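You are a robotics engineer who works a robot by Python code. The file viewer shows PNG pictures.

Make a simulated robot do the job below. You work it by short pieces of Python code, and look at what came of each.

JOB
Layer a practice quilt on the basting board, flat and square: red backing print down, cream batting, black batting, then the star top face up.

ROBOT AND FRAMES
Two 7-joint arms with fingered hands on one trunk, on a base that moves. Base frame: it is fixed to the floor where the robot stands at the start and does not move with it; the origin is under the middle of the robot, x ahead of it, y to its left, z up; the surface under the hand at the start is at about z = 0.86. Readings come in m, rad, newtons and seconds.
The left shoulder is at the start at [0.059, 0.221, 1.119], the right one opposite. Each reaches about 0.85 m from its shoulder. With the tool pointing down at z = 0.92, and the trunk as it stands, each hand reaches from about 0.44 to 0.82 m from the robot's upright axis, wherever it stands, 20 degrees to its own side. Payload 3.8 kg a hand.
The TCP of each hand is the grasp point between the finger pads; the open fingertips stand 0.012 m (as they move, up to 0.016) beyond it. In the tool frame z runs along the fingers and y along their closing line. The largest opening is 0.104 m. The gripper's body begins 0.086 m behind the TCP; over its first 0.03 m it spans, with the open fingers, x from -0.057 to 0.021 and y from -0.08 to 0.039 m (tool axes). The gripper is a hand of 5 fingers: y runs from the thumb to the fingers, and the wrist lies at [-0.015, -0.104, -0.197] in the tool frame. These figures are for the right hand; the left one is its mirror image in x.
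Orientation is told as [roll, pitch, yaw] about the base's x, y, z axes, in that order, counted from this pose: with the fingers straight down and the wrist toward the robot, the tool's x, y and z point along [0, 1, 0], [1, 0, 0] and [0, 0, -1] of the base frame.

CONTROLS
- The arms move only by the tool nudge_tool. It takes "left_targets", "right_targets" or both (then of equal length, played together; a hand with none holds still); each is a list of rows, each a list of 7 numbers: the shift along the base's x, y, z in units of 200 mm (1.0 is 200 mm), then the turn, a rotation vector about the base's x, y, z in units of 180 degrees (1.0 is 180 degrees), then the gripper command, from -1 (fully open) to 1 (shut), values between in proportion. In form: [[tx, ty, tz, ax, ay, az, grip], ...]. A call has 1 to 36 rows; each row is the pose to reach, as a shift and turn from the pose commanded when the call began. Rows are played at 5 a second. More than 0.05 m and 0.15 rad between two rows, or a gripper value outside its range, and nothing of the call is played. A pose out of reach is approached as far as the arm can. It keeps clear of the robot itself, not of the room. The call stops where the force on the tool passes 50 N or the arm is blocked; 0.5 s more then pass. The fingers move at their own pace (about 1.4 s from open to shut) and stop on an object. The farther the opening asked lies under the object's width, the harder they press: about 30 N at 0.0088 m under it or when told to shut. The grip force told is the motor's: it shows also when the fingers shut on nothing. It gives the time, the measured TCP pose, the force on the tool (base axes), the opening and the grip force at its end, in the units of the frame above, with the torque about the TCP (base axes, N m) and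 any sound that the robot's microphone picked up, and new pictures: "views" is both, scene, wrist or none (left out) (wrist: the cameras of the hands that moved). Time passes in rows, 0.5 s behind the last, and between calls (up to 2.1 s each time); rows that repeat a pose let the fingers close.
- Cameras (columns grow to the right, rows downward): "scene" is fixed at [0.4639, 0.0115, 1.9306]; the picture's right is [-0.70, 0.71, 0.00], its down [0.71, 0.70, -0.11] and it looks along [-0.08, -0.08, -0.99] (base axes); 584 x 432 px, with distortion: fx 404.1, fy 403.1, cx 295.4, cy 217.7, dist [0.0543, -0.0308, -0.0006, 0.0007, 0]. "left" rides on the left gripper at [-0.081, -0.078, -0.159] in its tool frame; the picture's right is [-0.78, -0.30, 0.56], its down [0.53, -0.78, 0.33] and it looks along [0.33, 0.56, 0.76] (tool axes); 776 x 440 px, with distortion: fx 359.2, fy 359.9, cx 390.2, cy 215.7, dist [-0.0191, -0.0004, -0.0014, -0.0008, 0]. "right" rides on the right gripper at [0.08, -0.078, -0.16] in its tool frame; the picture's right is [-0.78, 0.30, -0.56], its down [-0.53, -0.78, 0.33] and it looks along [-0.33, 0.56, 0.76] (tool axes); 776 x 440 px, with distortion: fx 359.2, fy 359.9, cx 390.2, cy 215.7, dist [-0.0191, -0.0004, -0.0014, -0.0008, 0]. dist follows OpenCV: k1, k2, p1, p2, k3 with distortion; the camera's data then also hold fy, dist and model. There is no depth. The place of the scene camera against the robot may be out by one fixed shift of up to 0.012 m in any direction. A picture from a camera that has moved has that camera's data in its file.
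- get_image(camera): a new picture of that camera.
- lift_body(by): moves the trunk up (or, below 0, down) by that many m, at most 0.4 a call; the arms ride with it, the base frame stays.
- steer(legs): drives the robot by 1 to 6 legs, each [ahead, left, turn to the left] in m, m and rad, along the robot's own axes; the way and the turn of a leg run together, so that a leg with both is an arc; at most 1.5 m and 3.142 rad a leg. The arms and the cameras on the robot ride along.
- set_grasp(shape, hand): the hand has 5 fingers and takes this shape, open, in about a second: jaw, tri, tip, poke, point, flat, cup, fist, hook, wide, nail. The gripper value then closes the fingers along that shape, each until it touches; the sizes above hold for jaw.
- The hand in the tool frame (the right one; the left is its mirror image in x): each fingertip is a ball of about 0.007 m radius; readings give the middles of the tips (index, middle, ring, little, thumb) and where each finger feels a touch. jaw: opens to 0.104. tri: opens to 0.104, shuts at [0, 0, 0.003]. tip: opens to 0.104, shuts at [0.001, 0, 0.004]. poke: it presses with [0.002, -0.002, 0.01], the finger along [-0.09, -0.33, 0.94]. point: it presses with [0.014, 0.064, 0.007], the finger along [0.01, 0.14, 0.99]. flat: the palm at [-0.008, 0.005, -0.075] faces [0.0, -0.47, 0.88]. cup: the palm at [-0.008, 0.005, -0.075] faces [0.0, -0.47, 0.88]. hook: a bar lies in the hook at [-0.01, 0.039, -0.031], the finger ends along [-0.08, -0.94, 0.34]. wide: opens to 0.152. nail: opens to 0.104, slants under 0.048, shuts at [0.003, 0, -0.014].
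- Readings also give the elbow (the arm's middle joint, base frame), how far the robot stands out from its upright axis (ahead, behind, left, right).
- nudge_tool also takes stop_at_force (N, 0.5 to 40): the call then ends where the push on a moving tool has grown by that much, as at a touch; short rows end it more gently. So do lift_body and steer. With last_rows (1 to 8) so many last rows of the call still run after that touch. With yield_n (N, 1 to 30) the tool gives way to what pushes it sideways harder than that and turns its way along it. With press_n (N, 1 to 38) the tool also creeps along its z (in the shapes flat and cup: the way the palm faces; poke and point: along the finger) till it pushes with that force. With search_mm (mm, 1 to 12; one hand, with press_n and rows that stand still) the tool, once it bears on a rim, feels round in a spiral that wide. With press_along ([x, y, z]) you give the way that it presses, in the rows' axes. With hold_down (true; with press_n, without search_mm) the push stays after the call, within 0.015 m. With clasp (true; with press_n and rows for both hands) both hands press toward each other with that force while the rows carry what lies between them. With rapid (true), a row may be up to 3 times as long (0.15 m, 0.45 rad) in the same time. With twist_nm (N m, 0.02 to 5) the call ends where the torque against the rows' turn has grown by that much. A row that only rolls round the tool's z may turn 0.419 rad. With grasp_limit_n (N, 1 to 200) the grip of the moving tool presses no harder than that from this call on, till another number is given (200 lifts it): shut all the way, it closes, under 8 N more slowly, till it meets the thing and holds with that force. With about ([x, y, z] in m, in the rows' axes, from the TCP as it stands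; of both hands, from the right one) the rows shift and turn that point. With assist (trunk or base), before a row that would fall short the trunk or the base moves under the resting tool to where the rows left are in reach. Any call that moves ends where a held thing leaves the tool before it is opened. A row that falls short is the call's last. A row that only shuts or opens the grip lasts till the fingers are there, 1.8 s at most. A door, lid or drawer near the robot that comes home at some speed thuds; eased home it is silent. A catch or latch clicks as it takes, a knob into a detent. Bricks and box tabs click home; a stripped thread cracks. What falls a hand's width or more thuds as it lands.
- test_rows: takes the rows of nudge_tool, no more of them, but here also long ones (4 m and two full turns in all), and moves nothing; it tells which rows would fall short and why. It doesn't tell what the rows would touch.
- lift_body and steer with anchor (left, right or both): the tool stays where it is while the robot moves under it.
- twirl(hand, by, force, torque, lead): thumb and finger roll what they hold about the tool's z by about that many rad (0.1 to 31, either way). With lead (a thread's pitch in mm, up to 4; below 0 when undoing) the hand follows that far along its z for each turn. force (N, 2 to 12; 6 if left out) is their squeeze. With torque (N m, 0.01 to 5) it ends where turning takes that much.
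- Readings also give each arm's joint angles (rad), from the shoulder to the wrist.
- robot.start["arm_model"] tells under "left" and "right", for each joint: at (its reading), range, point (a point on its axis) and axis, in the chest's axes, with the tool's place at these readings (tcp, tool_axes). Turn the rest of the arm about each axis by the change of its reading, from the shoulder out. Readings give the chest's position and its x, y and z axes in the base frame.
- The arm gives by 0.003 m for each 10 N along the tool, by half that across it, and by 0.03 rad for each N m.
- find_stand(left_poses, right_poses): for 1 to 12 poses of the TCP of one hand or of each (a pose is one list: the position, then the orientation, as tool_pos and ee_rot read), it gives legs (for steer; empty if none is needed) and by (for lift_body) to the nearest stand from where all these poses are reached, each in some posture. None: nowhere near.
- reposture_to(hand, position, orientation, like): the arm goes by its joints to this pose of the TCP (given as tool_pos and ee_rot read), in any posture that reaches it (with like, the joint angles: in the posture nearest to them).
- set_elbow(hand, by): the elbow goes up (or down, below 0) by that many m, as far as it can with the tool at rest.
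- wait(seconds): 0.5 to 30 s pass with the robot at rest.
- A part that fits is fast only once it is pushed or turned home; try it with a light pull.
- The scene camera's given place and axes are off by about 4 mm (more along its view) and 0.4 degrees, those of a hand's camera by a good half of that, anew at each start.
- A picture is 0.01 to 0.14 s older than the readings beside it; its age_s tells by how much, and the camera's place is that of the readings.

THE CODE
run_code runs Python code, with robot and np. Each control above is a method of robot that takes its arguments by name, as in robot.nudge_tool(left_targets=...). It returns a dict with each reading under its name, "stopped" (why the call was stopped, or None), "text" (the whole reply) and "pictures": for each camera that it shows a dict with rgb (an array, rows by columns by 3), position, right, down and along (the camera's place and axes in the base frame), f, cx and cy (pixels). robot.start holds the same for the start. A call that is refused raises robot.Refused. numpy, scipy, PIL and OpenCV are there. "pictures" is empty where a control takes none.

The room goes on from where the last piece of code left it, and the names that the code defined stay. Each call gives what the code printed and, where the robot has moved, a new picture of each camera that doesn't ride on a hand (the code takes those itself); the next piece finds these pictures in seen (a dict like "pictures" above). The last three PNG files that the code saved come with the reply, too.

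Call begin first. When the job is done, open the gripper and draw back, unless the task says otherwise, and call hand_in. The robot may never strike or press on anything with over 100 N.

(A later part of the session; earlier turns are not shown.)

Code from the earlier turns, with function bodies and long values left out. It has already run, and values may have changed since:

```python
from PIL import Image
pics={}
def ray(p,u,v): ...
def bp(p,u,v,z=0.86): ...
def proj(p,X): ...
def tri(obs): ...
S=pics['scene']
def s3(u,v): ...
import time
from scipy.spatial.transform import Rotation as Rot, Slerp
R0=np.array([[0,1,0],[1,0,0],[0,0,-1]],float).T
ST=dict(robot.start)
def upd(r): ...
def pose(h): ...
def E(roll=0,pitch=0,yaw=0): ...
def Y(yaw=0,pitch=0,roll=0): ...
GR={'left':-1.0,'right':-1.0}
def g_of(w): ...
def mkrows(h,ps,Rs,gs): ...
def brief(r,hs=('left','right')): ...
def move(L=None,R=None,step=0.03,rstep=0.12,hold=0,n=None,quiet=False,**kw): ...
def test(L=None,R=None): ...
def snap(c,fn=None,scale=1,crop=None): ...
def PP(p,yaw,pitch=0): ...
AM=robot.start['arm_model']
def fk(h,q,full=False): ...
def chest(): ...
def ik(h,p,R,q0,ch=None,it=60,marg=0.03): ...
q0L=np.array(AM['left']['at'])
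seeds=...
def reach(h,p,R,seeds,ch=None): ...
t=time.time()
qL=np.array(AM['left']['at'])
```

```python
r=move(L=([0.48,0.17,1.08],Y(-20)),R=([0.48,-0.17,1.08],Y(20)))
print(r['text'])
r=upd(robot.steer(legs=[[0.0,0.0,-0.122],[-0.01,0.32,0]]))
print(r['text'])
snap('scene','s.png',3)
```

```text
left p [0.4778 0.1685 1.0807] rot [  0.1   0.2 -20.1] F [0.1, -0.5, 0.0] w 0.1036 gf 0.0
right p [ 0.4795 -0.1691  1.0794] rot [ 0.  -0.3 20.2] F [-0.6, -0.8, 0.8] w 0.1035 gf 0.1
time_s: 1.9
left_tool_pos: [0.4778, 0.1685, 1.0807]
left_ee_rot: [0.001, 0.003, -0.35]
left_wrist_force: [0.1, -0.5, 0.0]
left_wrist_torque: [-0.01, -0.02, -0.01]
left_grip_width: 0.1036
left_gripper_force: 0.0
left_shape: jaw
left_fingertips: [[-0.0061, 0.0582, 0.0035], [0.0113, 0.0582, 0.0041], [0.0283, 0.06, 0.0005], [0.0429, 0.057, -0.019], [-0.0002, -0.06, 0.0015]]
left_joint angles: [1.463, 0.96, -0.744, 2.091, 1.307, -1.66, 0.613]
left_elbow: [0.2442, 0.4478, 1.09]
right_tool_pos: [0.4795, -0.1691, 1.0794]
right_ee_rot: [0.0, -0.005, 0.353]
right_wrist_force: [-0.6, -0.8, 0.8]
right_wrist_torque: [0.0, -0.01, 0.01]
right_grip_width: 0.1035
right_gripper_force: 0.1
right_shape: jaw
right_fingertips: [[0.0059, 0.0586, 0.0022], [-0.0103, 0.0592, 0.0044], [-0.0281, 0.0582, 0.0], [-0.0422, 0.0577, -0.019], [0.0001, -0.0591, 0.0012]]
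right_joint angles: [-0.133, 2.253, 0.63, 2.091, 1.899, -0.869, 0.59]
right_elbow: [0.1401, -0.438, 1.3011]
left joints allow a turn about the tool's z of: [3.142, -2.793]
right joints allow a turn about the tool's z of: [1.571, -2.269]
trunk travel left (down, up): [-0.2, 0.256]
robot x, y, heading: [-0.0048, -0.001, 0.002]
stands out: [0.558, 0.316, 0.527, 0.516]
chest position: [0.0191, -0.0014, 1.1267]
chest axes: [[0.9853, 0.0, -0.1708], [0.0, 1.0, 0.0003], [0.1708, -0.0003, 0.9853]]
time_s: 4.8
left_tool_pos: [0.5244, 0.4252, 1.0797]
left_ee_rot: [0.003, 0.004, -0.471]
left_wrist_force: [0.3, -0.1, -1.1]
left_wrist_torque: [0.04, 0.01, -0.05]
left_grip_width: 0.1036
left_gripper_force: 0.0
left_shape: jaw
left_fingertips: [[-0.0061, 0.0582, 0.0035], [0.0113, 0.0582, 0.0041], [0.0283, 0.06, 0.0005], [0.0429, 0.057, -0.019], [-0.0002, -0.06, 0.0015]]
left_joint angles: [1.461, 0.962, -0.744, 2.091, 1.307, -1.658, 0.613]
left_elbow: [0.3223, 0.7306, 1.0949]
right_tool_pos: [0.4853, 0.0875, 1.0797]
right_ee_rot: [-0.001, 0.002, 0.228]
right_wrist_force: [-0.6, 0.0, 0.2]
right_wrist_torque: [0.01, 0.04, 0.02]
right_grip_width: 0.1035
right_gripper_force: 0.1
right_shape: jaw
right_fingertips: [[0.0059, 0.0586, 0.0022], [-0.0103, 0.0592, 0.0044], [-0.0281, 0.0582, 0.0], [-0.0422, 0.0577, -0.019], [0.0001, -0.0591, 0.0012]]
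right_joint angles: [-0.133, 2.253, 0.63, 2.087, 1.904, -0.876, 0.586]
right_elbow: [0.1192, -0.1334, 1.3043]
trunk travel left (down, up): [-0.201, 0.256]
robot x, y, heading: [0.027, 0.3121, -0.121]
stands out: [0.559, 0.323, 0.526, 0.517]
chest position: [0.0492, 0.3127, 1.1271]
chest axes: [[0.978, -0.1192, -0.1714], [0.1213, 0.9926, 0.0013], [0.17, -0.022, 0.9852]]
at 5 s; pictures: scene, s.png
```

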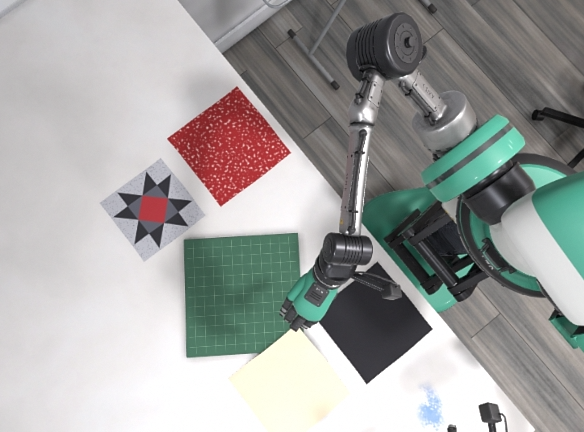

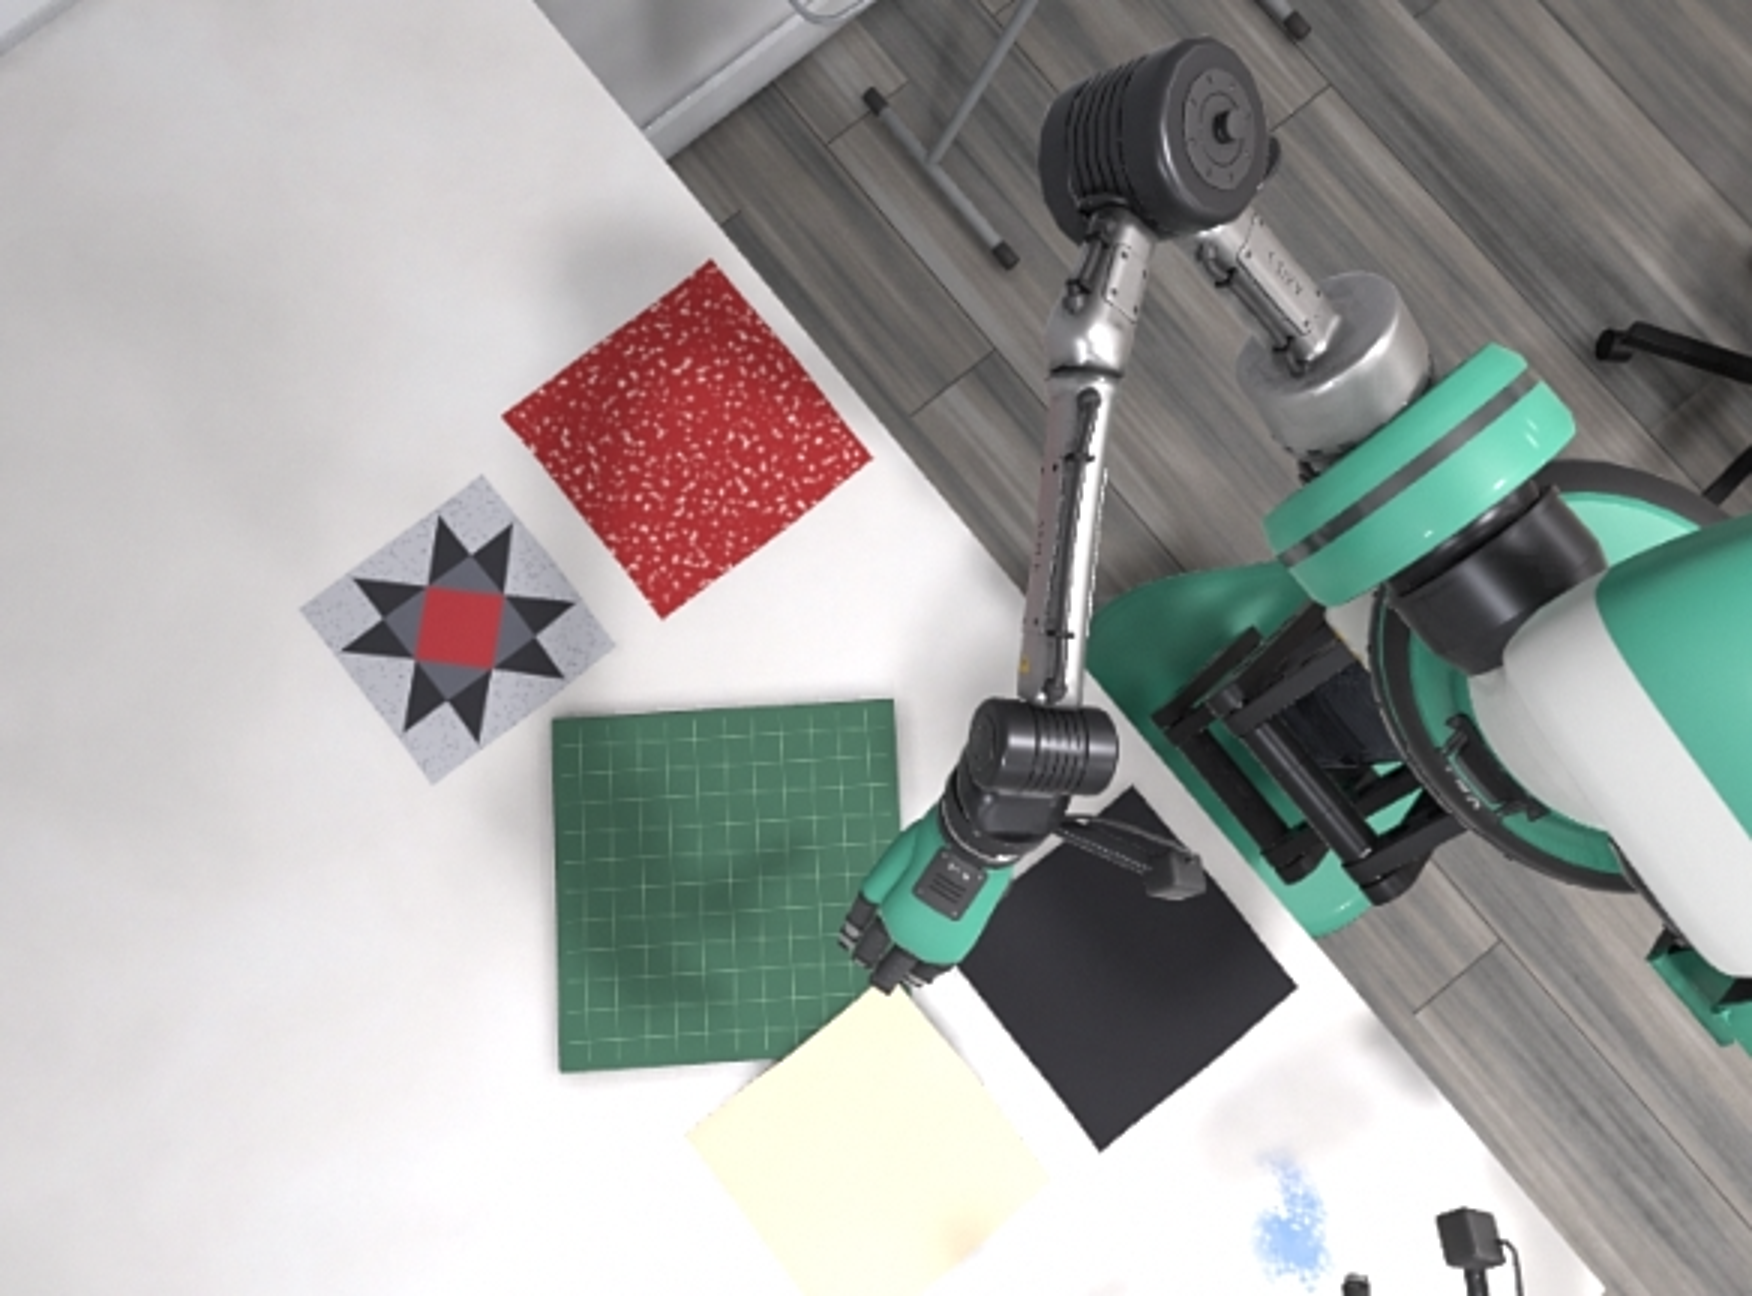

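```python
r=upd(robot.set_elbow(hand='right',by=-0.17)); print(ST['right_elbow'],ST['right_joint angles'],r['stopped'])
r=upd(robot.set_grasp(shape='tip',hand='left')); print(ST['left_fingertips'])
r=upd(robot.set_grasp(shape='tri',hand='right')); print(ST['right_fingertips'])
for w in (0.06,0.04,0.02,0.0):
    r=move(L=(None,None,g_of(w)),R=(None,None,g_of(w)),hold=1,quiet=True)
    print(w,ST['left_grip_width'],ST['left_fingertips'],ST['left_gripper_force']);print(w,ST['right_grip_width'],ST['right_fingertips'],ST['right_gripper_force'])
print(r['text'])
snap('left','l.png');snap('right','r.png')
```

```text
[0.1753, -0.1782, 1.1664] [-1.117, 2.023, 1.756, 2.087, 1.51, -1.374, 0.66] None
[[0.0006, 0.058, 0.0023], [0.0095, -0.003, -0.0455], [0.0249, -0.0071, -0.053], [0.0376, -0.0097, -0.0557], [-0.0002, -0.06, 0.0015]]
[[0.0088, 0.0586, 0.0025], [-0.0087, 0.0577, 0.004], [-0.0253, -0.0075, -0.0514], [-0.0364, -0.0091, -0.0541], [0.0001, -0.0591, 0.0012]]
0.06 0.0597 [[0.0006, 0.0363, 0.004], [0.0093, -0.004, -0.0471], [0.0253, -0.0074, -0.0551], [0.0357, -0.0082, -0.0624], [0.0002, -0.0382, 0.0032]] 0.1
0.06 0.0589 [[0.0093, 0.0372, 0.0037], [-0.0087, 0.037, 0.0035], [-0.0251, -0.0072, -0.055], [-0.037, -0.0081, -0.062], [-0.0001, -0.0373, 0.003]] 0.0
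0.04 0.0369 [[0.0001, 0.0275, 0.0033], [0.0093, -0.004, -0.0471], [0.0253, -0.0074, -0.0551], [0.0369, -0.0079, -0.0617], [0.0004, -0.0279, 0.003]] 0.1
0.04 0.0404 [[0.0088, 0.0257, 0.0038], [-0.0092, 0.027, 0.0032], [-0.0251, -0.0072, -0.055], [-0.0365, -0.0085, -0.061], [-0.0001, -0.0277, 0.0018]] 0.0
0.02 0.0159 [[-0.0005, 0.0167, 0.0035], [0.0093, -0.004, -0.0471], [0.0253, -0.0074, -0.0551], [0.0366, -0.0081, -0.062], [0.0, -0.0189, 0.0029]] 0.1
0.02 0.02 [[0.0082, 0.0168, 0.0045], [-0.0093, 0.0176, 0.0042], [-0.0251, -0.0072, -0.055], [-0.0361, -0.0078, -0.0621], [-0.0004, -0.0178, 0.004]] 0.1
0.0 0.0 [[-0.0016, 0.0052, 0.0038], [0.0097, -0.0031, -0.0553], [0.0253, -0.008, -0.0617], [0.0359, -0.0074, -0.0675], [0.0045, -0.0011, 0.0014]] 29.8
0.0 0.0002 [[0.0088, 0.001, 0.003], [-0.0104, -0.0068, -0.0034], [-0.0238, -0.007, -0.0592], [-0.0359, -0.0066, -0.0662], [0.0003, 0.0082, -0.0034]] 29.4
time_s: 15.9
left_tool_pos: [0.5257, 0.4274, 1.0804]
left_ee_rot: [0.002, 0.004, -0.471]
left_wrist_force: [-0.1, -0.6, -0.4]
left_mean force: [0.07, -0.13, 0.07]
left_wrist_torque: [0.03, -0.02, 0.01]
left_grip_width: 0.0
left_gripper_force: 29.8
left_shape: tip
left_fingertips: [[-0.0016, 0.0052, 0.0038], [0.0097, -0.0031, -0.0553], [0.0253, -0.008, -0.0617], [0.0359, -0.0074, -0.0675], [0.0045, -0.0011, 0.0014]]
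left_joint angles: [1.463, 0.956, -0.735, 2.091, 1.307, -1.667, 0.613]
left_elbow: [0.3263, 0.7325, 1.0891]
right_tool_pos: [0.4844, 0.0885, 1.0799]
right_ee_rot: [-0.001, 0.002, 0.23]
right_wrist_force: [-0.3, 0.2, -0.3]
right_mean force: [0.05, 0.01, 0.02]
right_wrist_torque: [0.0, 0.02, -0.02]
right_grip_width: 0.0002
right_gripper_force: 29.4
right_shape: tri
right_fingertips: [[0.0088, 0.001, 0.003], [-0.0104, -0.0068, -0.0034], [-0.0238, -0.007, -0.0592], [-0.0359, -0.0066, -0.0662], [0.0003, 0.0082, -0.0034]]
right_joint angles: [-1.122, 2.025, 1.77, 2.086, 1.51, -1.381, 0.66]
right_elbow: [0.1762, -0.1794, 1.1674]
left joints allow a turn about the tool's z of: [3.142, -2.793]
right joints allow a turn about the tool's z of: [1.571, -2.269]
trunk travel left (down, up): [-0.201, 0.256]
robot x, y, heading: [0.027, 0.3119, -0.121]
stands out: [0.529, 0.323, 0.527, 0.54]
chest position: [0.0484, 0.3127, 1.1255]
chest axes: [[0.9775, -0.1193, -0.1737], [0.1212, 0.9926, 0.0], [0.1724, -0.0211, 0.9848]]
at 16 s; pictures: scene, l.png, r.png
```

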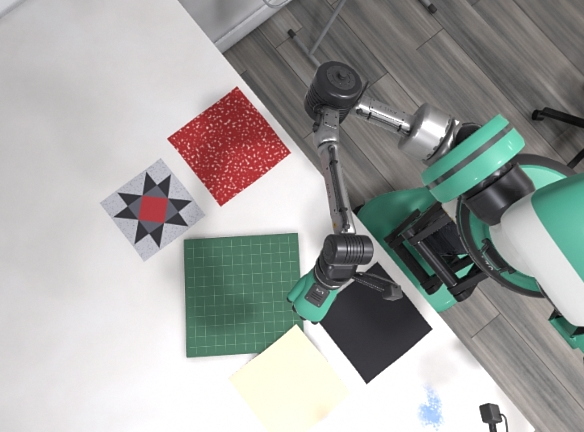

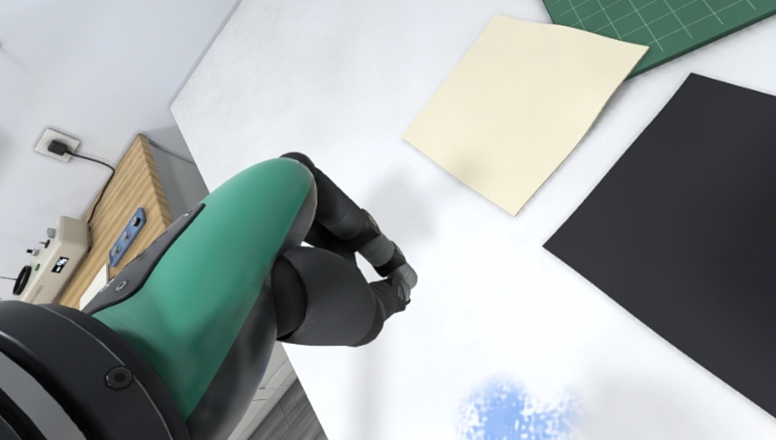

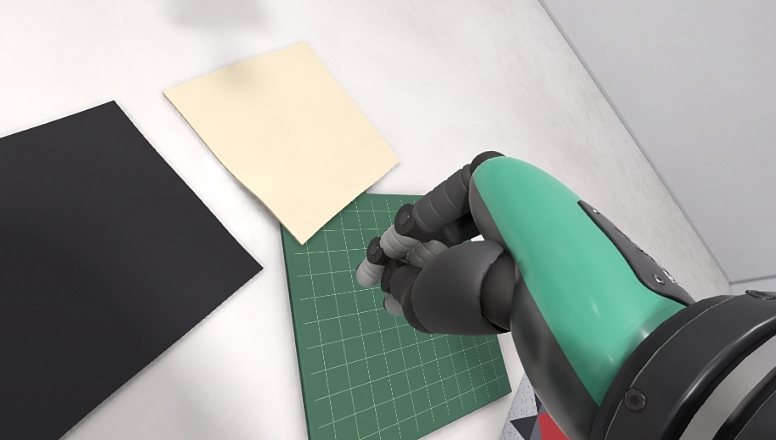

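```python
r=move(L=(None,None,g_of(0.05)),R=(None,None,g_of(0.05)),hold=1,quiet=True)
r=upd(robot.reposture_to(hand='right',position=ST['right_tool_pos'],orientation=ST['right_ee_rot'],like=ST['left_joint angles']))
print(r['stopped'],ST['right_joint angles'],ST['right_elbow'])
r=upd(robot.set_grasp(shape='jaw',hand='right'))
for lim in (4,8,14):
    r=move(L=(None,None,g_of(0.03)),R=(None,None,g_of(0.03)),hold=1,quiet=True)
    r=move(L=(None,None,1),R=(None,None,1),hold=4,quiet=True,grasp_limit_n=lim)
    print(lim,ST['left_grip_width'],ST['left_fingertips'],ST['left_gripper_force']);print(lim,ST['right_grip_width'],ST['right_fingertips'],ST['right_gripper_force'])
snap('left','l.png');snap('right','r.png')
```

```text
None [1.557, 1.007, -0.852, 2.087, 1.356, -1.6, 0.628] [0.2069, -0.1636, 1.1042]
4 0.0 [[-0.0021, 0.0034, 0.0042], [0.0099, -0.0034, -0.0526], [0.0248, -0.0055, -0.0601], [0.0358, -0.0071, -0.0674], [-0.0003, -0.0061, 0.0042]] 4.1
4 0.0001 [[0.0061, 0.0045, 0.0042], [-0.0111, 0.0033, 0.0036], [-0.0268, 0.0037, 0.0003], [-0.0427, 0.0054, -0.0121], [0.0007, -0.0061, 0.0029]] 4.1
8 0.0003 [[-0.0017, 0.0042, 0.0038], [0.0098, -0.0038, -0.053], [0.0248, -0.008, -0.0609], [0.0363, -0.0084, -0.0677], [0.0013, -0.0062, 0.0032]] 8.2
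8 0.0001 [[0.0063, 0.0033, 0.0043], [-0.0108, 0.0022, 0.0032], [-0.0272, 0.0039, -0.0008], [-0.0435, 0.0066, -0.0115], [0.0, -0.0037, 0.0024]] 8.0
14 0.0 [[-0.0017, 0.0019, 0.0043], [0.0083, -0.0048, -0.0466], [0.0249, -0.0065, -0.0539], [0.0362, -0.0079, -0.0622], [0.0021, -0.0075, 0.0041]] 14.2
14 0.0 [[0.0049, 0.0043, 0.0036], [-0.0107, 0.0028, 0.0026], [-0.0281, 0.0035, -0.0005], [-0.0433, 0.0059, -0.0116], [-0.0012, -0.0034, 0.0019]] 13.9
at 41 s; pictures: scene, l.png, r.png
```

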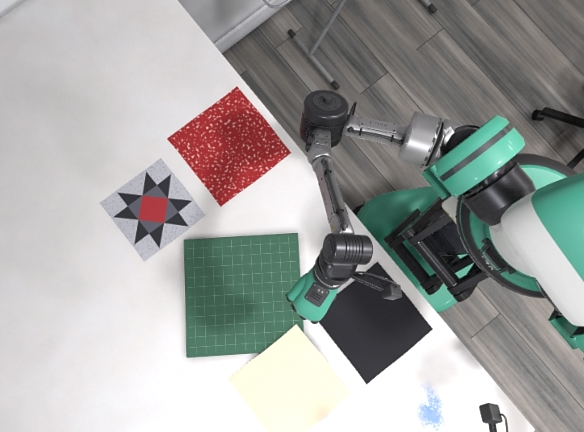

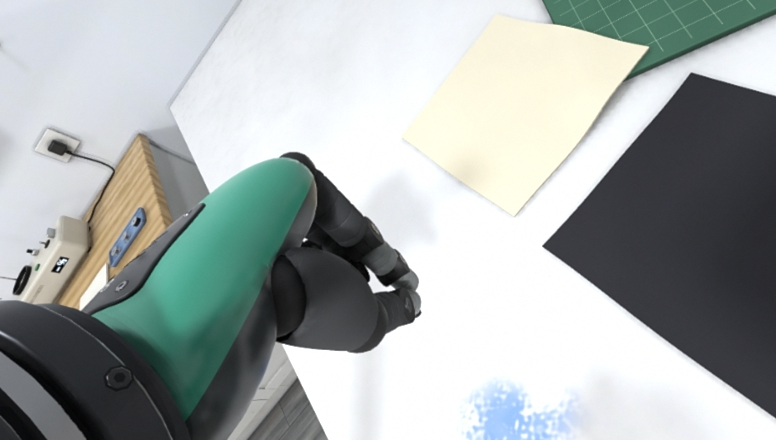

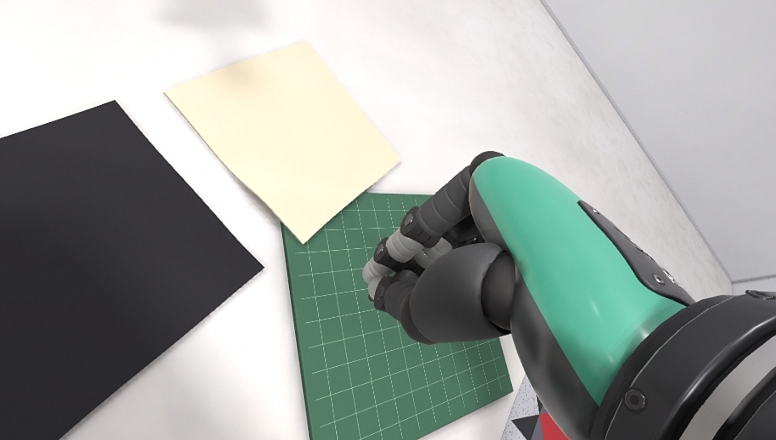

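```python
r=move(L=(None,None,g_of(0.04)),R=(None,None,g_of(0.04)),hold=1,quiet=True,grasp_limit_n=6)
r=upd(robot.set_grasp(shape='tip',hand='right'))
r=move(L=([0.60,0.43,0.92],Y(-27),g_of(0.035)),R=([0.57,0.03,0.93],Y(13),g_of(0.035)))
print(ST['left_elbow'],ST['right_elbow'])
P1={c:snap(c) for c in('left','right','scene')}
r=move(L=([0.60,0.43,0.885],None))
r=move(L=([0.60,0.43,0.85],None),step=0.002,stop_at_force=2)
print(r['text'])
r=move(R=([0.57,0.03,0.895],None))
r=move(R=([0.57,0.03,0.86],None),step=0.002,stop_at_force=2)
print(r['text'])
P2={c:snap(c,c[0]+'.png',3 if c=='scene' else 1) for c in('left','right','scene')}
```

```text
left p [0.6005 0.4294 0.918 ] rot [ -0.1  -0.2 -27.2] F [0.6, 0.1, 0.4] w 0.0363 gf 0.1
right p [0.5704 0.0301 0.9295] rot [-0.2  0.  13.1] F [-0.1, 0.2, 0.3] w 0.0363 gf 0.1
[0.3053, 0.734, 1.0327] [0.1914, -0.1677, 1.0576]
left p [0.6002 0.4309 0.8856] rot [ -0.2  -0.1 -27. ] F [-0.4, 0.7, -0.3] w 0.0363 gf 0.1
STOPPED: stopped in row 9 (left hand): the force on the tool changed by as much as was asked; the commanded pose now lies on the row's line, as far along as the tool got
left p [0.6002 0.4307 0.8728] rot [ -0.2  -0.2 -27. ] F [0.5, 0.5, 1.0] w 0.0363 gf 0.0
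time_s: 50.4
left_tool_pos: [0.6002, 0.4307, 0.8728]
left_ee_rot: [-0.004, -0.004, -0.471]
left_wrist_force: [0.5, 0.5, 1.0]
left_wrist_torque: [0.01, -0.03, 0.0]
left_grip_width: 0.0363
left_gripper_force: 0.0
left_shape: tip
left_fingertips: [[-0.0003, 0.0238, 0.0038], [0.0083, -0.0048, -0.0466], [0.0249, -0.0065, -0.0539], [0.0367, -0.008, -0.0619], [-0.0005, -0.0248, 0.0029]]
left_touch: [[-0.003, 0.0263, 0.0122], -, -, -, -]
left_joint angles: [1.087, 0.976, -0.944, 1.929, 0.965, -1.164, 0.499]
left_elbow: [0.2981, 0.7384, 1.0204]
right_tool_pos: [0.5691, 0.0294, 0.9292]
right_ee_rot: [-0.003, 0.0, 0.229]
right_wrist_force: [0.2, 0.4, -0.2]
right_wrist_torque: [0.0, 0.02, -0.02]
right_grip_width: 0.0363
right_gripper_force: 0.1
right_shape: tip
right_fingertips: [[0.0001, 0.0238, 0.0044], [-0.0093, -0.0039, -0.046], [-0.0245, -0.007, -0.0547], [-0.0374, -0.0081, -0.061], [0.0002, -0.0258, 0.0032]]
right_joint angles: [1.274, 1.026, -0.979, 1.847, 1.145, -1.206, 0.391]
right_elbow: [0.1889, -0.1693, 1.0536]
left joints allow a turn about the tool's z of: [3.142, -2.618]
trunk travel left (down, up): [-0.2, 0.256]
robot x, y, heading: [0.027, 0.3119, -0.121]
stands out: [0.62, 0.323, 0.527, 0.535]
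chest position: [0.049, 0.312, 1.1266]
chest axes: [[0.9778, -0.1193, -0.172], [0.1211, 0.9926, 0.0001], [0.1707, -0.0209, 0.9851]]
stopped in row 9 (left hand): the force on the tool changed by as much as was asked; the commanded pose now lies on the row's line, as far along as the tool got
right p [0.5718 0.0312 0.8955] rot [-0.2  0.  13.1] F [0.9, 0.2, -0.2] w 0.0363 gf 0.0
STOPPED: stopped in row 9 (right hand): the force on the tool changed by as much as was asked; the commanded pose now lies on the row's line, as far along as the tool got
right p [0.5689 0.0298 0.8813] rot [-0.2  0.  13.1] F [-0.3, 0.2, 0.6] w 0.0363 gf 0.0
time_s: 53.5
left_tool_pos: [0.5985, 0.4295, 0.8725]
left_ee_rot: [-0.004, -0.002, -0.471]
left_wrist_force: [0.1, -0.3, -0.1]
left_wrist_torque: [0.03, 0.01, -0.01]
left_grip_width: 0.038
left_gripper_force: 0.0
left_shape: tip
left_fingertips: [[-0.0001, 0.0249, 0.0025], [0.0083, -0.0048, -0.0466], [0.0249, -0.0065, -0.0539], [0.0367, -0.008, -0.0619], [-0.0005, -0.0248, 0.0029]]
left_joint angles: [1.087, 0.977, -0.942, 1.93, 0.967, -1.164, 0.501]
left_elbow: [0.2959, 0.7365, 1.023]
right_tool_pos: [0.5689, 0.0298, 0.8813]
right_ee_rot: [-0.003, 0.0, 0.229]
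right_wrist_force: [-0.3, 0.2, 0.6]
right_wrist_torque: [-0.01, 0.02, 0.0]
right_grip_width: 0.0363
right_gripper_force: 0.0
right_shape: tip
right_fingertips: [[0.0001, 0.0238, 0.0044], [-0.0093, -0.0039, -0.046], [-0.0245, -0.007, -0.0547], [-0.0374, -0.0081, -0.061], [0.0002, -0.0258, 0.0032]]
right_touch: [[0.0035, 0.0258, 0.012], -, -, -, [0.0033, -0.0304, 0.0118]]
right_joint angles: [1.185, 1.028, -1.009, 1.838, 1.077, -1.108, 0.401]
right_elbow: [0.1843, -0.1681, 1.0411]
right joints allow a turn about the tool's z of: [2.967, -2.793]
trunk travel left (down, up): [-0.2, 0.256]
robot x, y, heading: [0.0269, 0.3119, -0.121]
stands out: [0.62, 0.323, 0.527, 0.535]
chest position: [0.049, 0.3121, 1.1267]
chest axes: [[0.9779, -0.1194, -0.1719], [0.1212, 0.9926, 0.0], [0.1706, -0.0208, 0.9851]]
stopped in row 9 (right hand): the force on the tool changed by as much as was asked; the commanded pose now lies on the row's line, as far along as the tool got
at 54 s; pictures: scene, l.png, r.png, s.png
```

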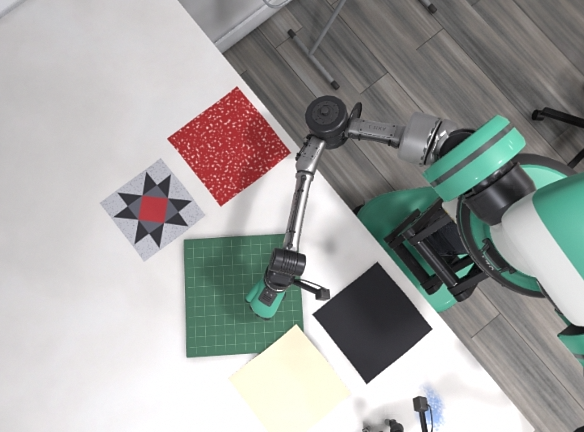

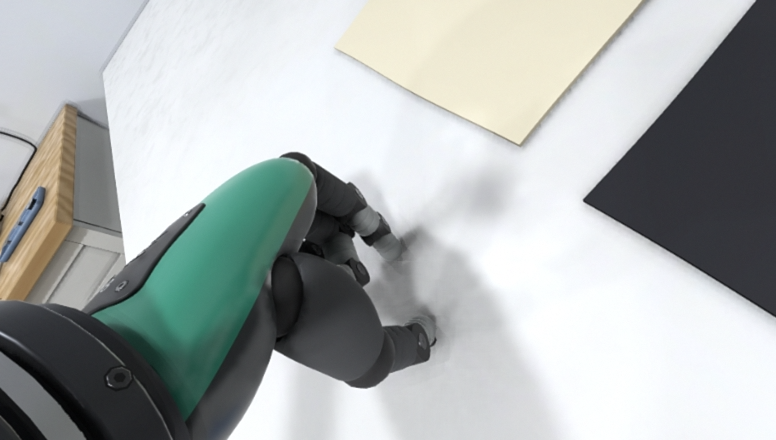

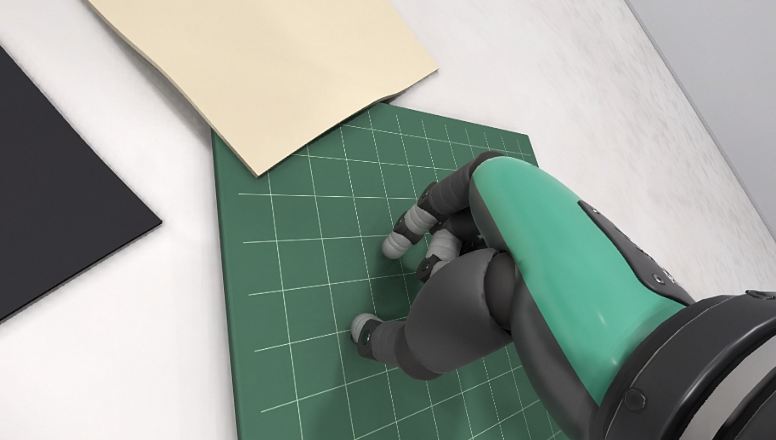

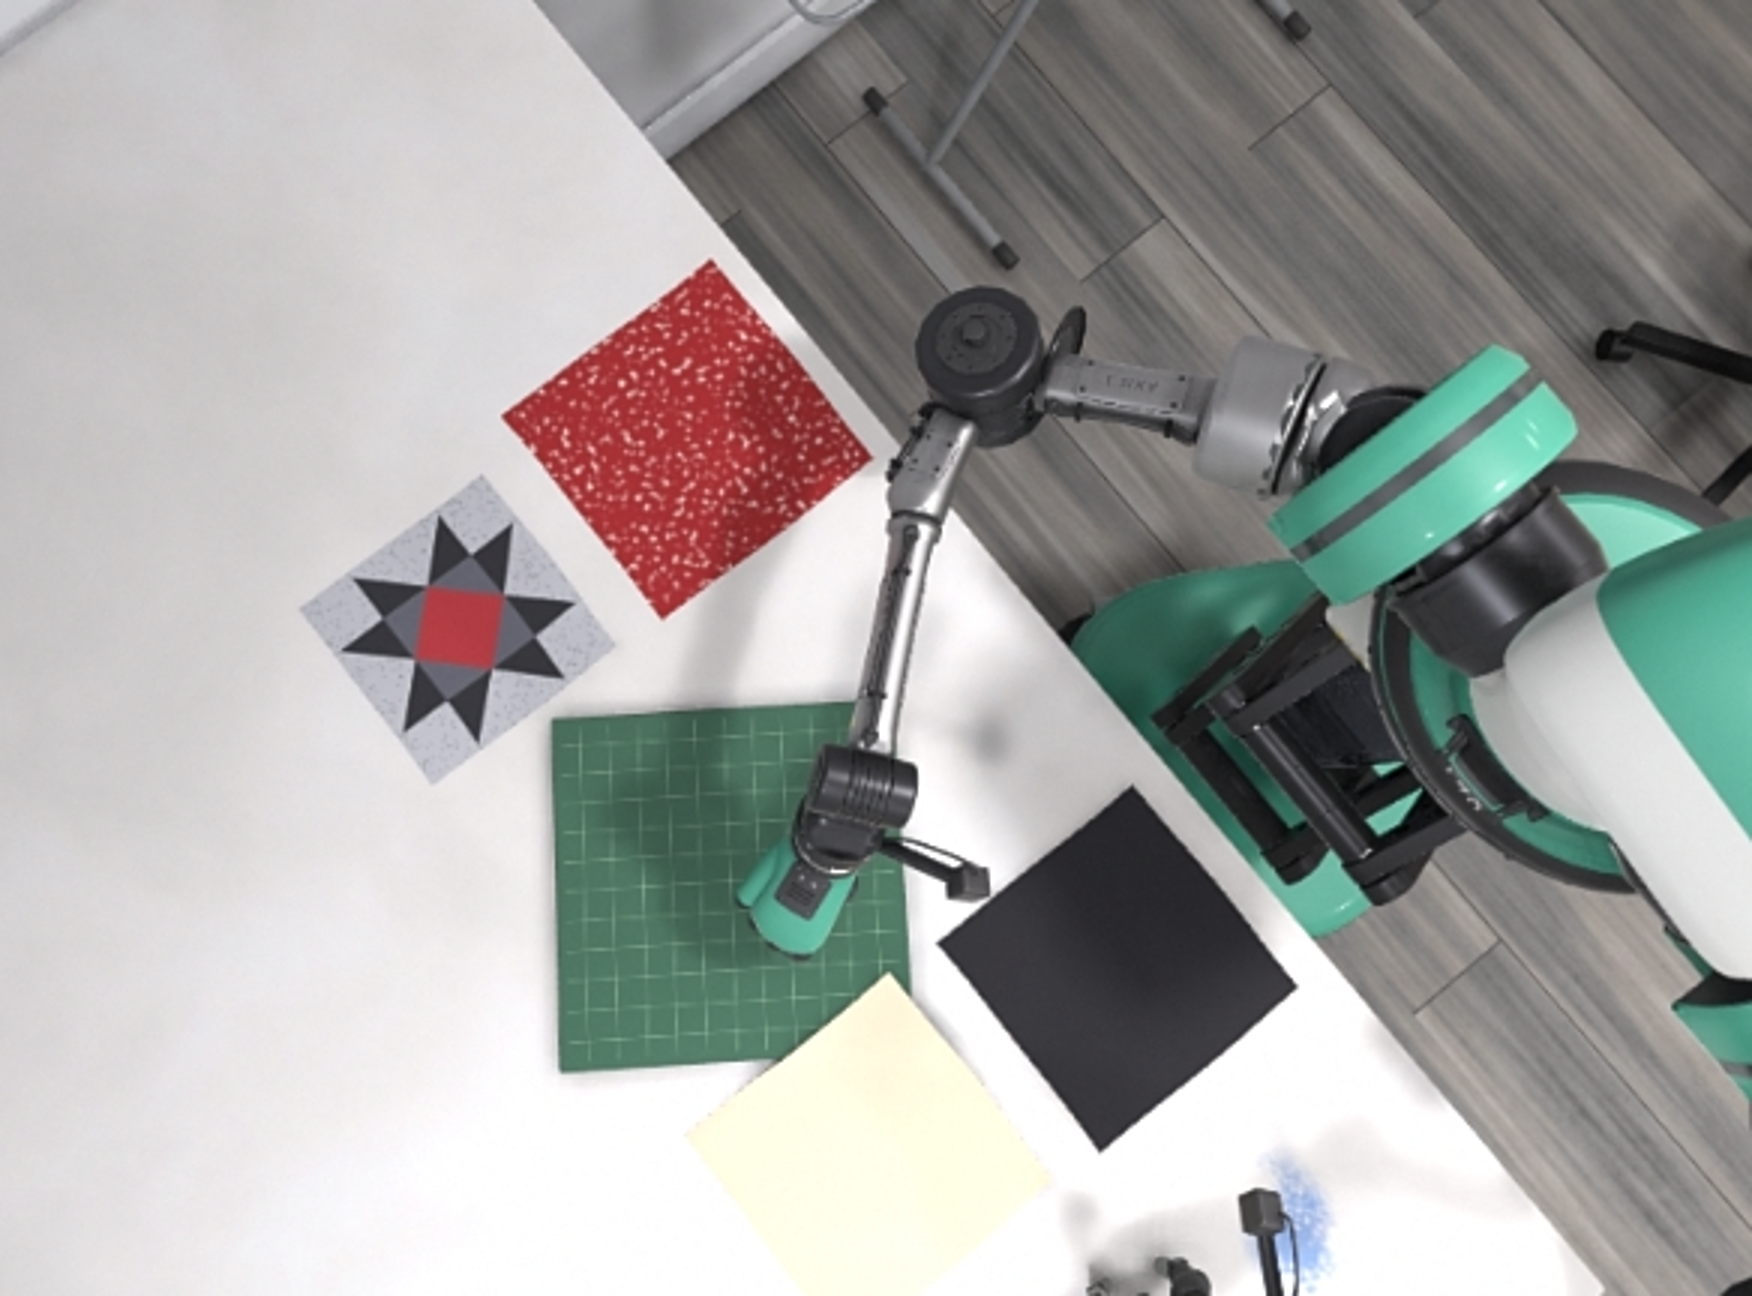

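```python
ZT=0.8605;ZB=0.869
print('left cam: cream NL',bp(P2['left'],520,144,ZT+0.003),'cream FL',bp(P2['left'],335,47,ZT+0.003),'black FL',bp(P2['left'],583,201,ZT+0.003))
print('right cam: cream NR',bp(P2['right'],258,176,ZB+0.003),'cream FR',bp(P2['right'],438,69,ZT+0.003),'black FR',bp(P2['right'],162,221,ZT+0.003),'board far',bp(P2['right'],528,135,ZB))
S=P2['scene']
print('scene: cream NL',bp(S,*s3(1051,1182),ZT+0.003),'black FL',bp(S,*s3(1101,1152),ZT+0.003),'cream NR',bp(S,*s3(889,972),ZB+0.003),'cream FR',bp(S,*s3(686,1134),ZT+0.003),'black FR',bp(S,*s3(937,943),ZT+0.003),bp(S,*s3(560,1072),ZB))
r=move(L=([0.60,0.43,0.92],Y(-27)),R=([0.57,0.03,0.93],Y(13)))
```

```text
left cam: cream NL [0.588  0.3332 0.8635] cream FL [0.8005 0.31   0.8635] black FL [0.5449 0.3472 0.8635]
right cam: cream NR [0.5703 0.1139 0.872 ] cream FR [0.7795 0.0879 0.8635] black FR [0.5255 0.1264 0.8635] board far [ 0.8203 -0.0228  0.869 ]
scene: cream NL [0.5973 0.3367 0.8635] black FL [0.5503 0.3498 0.8635] cream NR [0.5707 0.1196 0.872 ] cream FR [0.7858 0.0924 0.8635] black FR [0.5252 0.1327 0.8635] [ 0.8236 -0.0194  0.869 ]
left p [0.6006 0.4298 0.9193] rot [ -0.2  -0.2 -27. ] F [-0.1, 0.1, 0.3] w 0.0381 gf 0.0
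right p [0.5719 0.0286 0.9299] rot [-0.2  0.  13.1] F [0.0, 0.4, 0.4] w 0.0358 gf 0.1
at 54 s; pictures: scene
```

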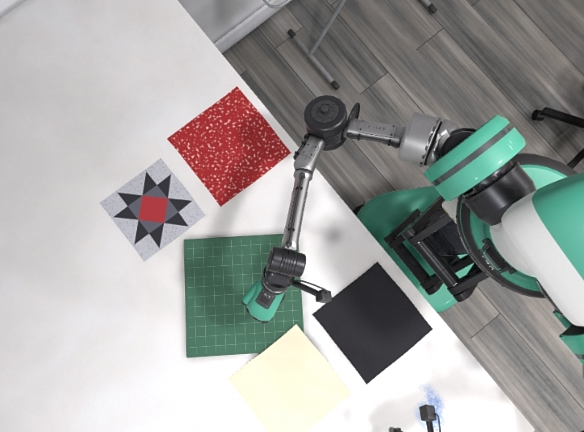

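```python
def U(deg): return np.array([np.cos(np.radians(deg)),np.sin(np.radians(deg)),0])
cNL=np.array([0.589,0.333,0]); 
pL=cNL+0.040*U(-52); 
r=move(L=(pL+[0,0,0.90],Y(-47),g_of(0.04)),R=([0.52,0.0,0.97],Y(13)))
print(ST['left_joint angles'],ST['left_elbow'])
r=move(L=(pL+[0,0,0.882],None))
snap('left','l.png',2);snap('right','r.png',2)
```

```text
left p [0.6141 0.3026 0.9002] rot [  0.2   0.5 -46.9] F [0.1, 0.5, 0.7] w 0.0415 gf 0.1
right p [0.5192 0.0011 0.9696] rot [ 0.1  0.1 13.1] F [0.1, 1.2, 0.3] w 0.0358 gf 0.0
[1.271, 0.606, -1.019, 1.669, 1.066, -1.232, 0.206] [0.3633, 0.6449, 1.0202]
left p [0.6131 0.3014 0.8825] rot [  0.2   0.3 -46.9] F [-0.5, -0.4, 0.6] w 0.0415 gf 0.1
at 56 s; pictures: scene, l.png, r.png
```

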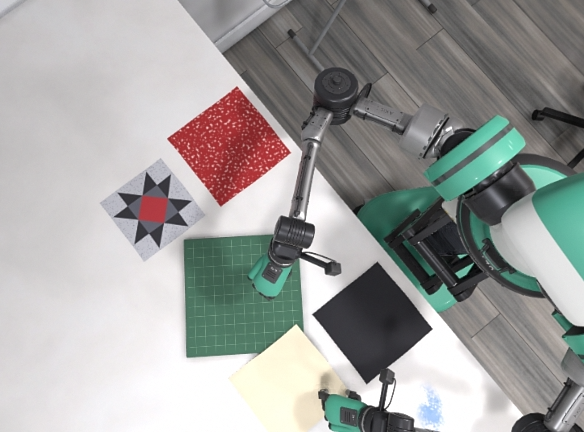

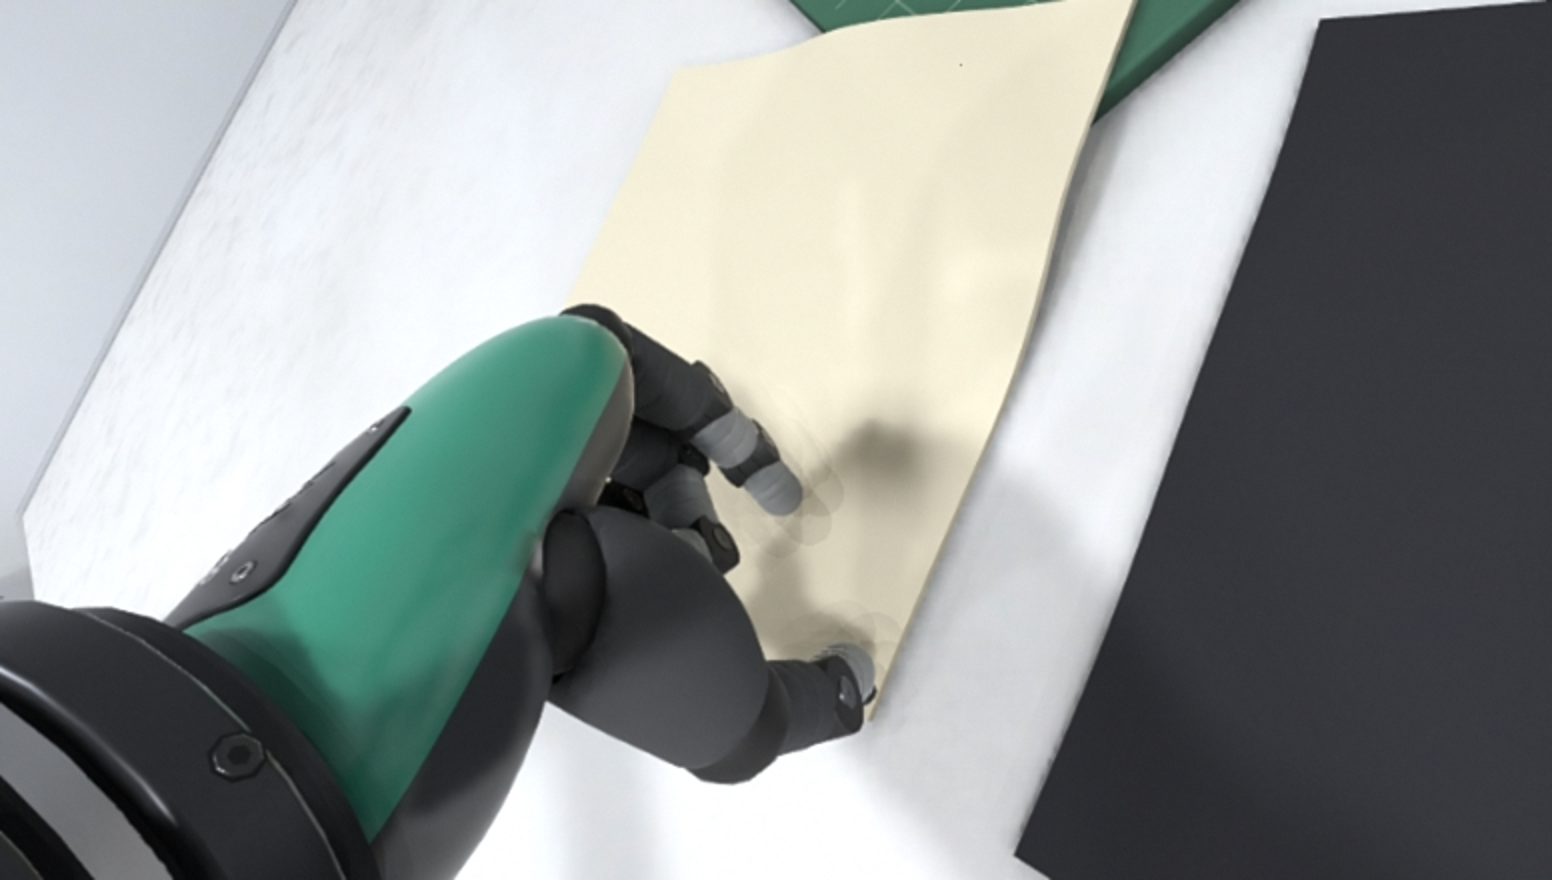

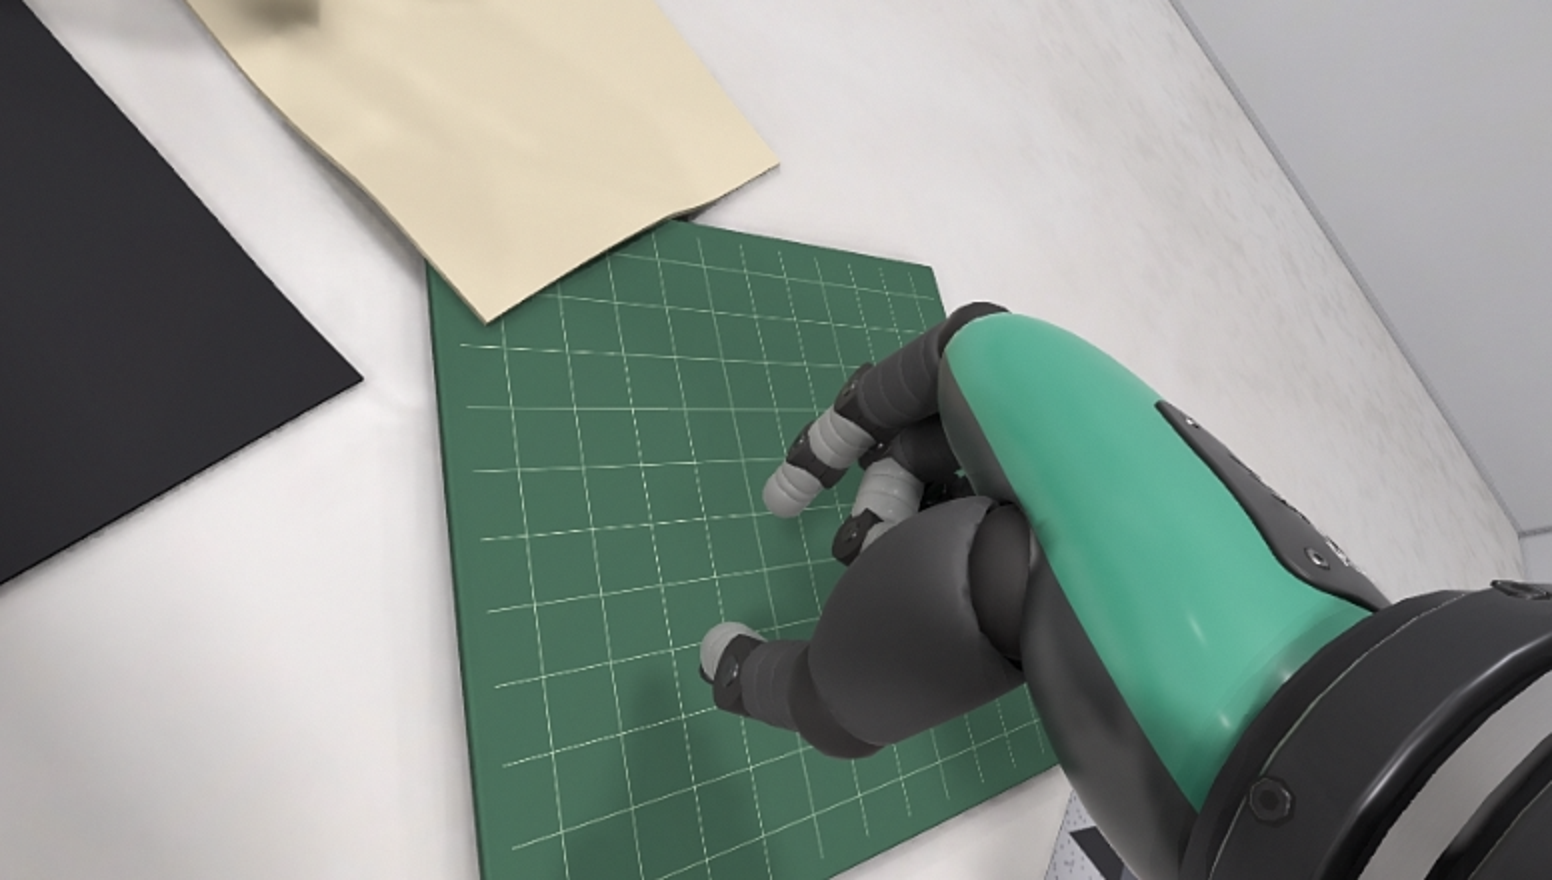

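```python
def still(hs,gs,**kw):
    a={h+'_targets':[[0]*6+[float(g)] for g in gs] for h in hs}
    for h in hs: GR[h]=gs[-1]
    r=upd(robot.nudge_tool(**a,**kw)); brief(r,hs)
    for h in hs: print('   tips',ST[h+'_fingertips'][0],ST[h+'_fingertips'][4],'touch',r.get(h+'_touch'),'meanF',r.get(h+'_mean force'))
    return r
r=move(L=(pL+[0,0,0.868],None),step=0.002,stop_at_force=2)
r=still(['left'],[g_of(0.04)]*5+[1]*8,press_n=3,grasp_limit_n=8)
snap('left','a.png',2,crop=(200,100,600,440))
r=move(L=(pose('left')[0]+[0,0,0.02],None),step=0.005)
print(r['text'])
snap('left','l.png',2);snap('right','r.png',2)
```

```text
STOPPED: stopped in row 7 (left hand): the force on the tool changed by as much as was asked; the commanded pose now lies on the row's line, as far along as the tool got
left p [0.6144 0.3005 0.873 ] rot [  0.2   0.2 -46.9] F [-0.6, 1.0, 2.0] w 0.0393 gf 0.0
left p [0.6141 0.3009 0.873 ] rot [  0.2   0.2 -46.9] F [-0.4, -0.9, 4.3] w 0.0002 gf 1.3
   tips [-0.0023, 0.0042, 0.004] [0.0002, -0.0107, 0.0026] touch None meanF [0.05, -0.06, 3.07]
left p [0.6134 0.3006 0.8921] rot [  0.2   0.3 -46.9] F [-0.4, -0.8, -0.4] w 0.0002 gf 8.2
time_s: 63.1
left_tool_pos: [0.6134, 0.3006, 0.8921]
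left_ee_rot: [0.003, 0.005, -0.818]
left_wrist_force: [-0.4, -0.8, -0.4]
left_wrist_torque: [0.04, 0.01, 0.0]
left_grip_width: 0.0002
left_gripper_force: 8.2
left_shape: tip
left_fingertips: [[-0.0045, -0.0057, 0.0016], [0.008, -0.0034, -0.058], [0.0249, -0.0059, -0.0644], [0.0356, -0.0058, -0.07], [0.0051, -0.0043, 0.0024]]
left_joint angles: [1.25, 0.602, -1.018, 1.667, 1.049, -1.218, 0.208]
left_elbow: [0.3637, 0.6439, 1.0152]
right_tool_pos: [0.5189, 0.0012, 0.9723]
right_ee_rot: [0.002, 0.003, 0.229]
right_wrist_force: [-0.2, -0.4, -0.1]
right_wrist_torque: [0.01, -0.01, 0.0]
right_grip_width: 0.0358
right_gripper_force: 0.1
right_shape: tip
right_fingertips: [[0.0001, 0.0238, 0.0044], [-0.0093, -0.0039, -0.046], [-0.0245, -0.007, -0.0547], [-0.0374, -0.0081, -0.061], [-0.0007, -0.0251, 0.0021]]
right_joint angles: [1.253, 1.216, -0.867, 2.002, 1.29, -1.251, 0.374]
right_elbow: [0.1442, -0.1883, 1.0787]
left joints allow a turn about the tool's z of: [1.745, -2.793]
trunk travel left (down, up): [-0.2, 0.256]
robot x, y, heading: [0.0269, 0.3119, -0.121]
stands out: [0.639, 0.323, 0.444, 0.562]
chest position: [0.0491, 0.3127, 1.1264]
chest axes: [[0.9778, -0.1194, -0.1721], [0.1212, 0.9926, 0.0001], [0.1708, -0.0209, 0.9851]]
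at 63 s; pictures: scene, a.png, l.png, r.png
```

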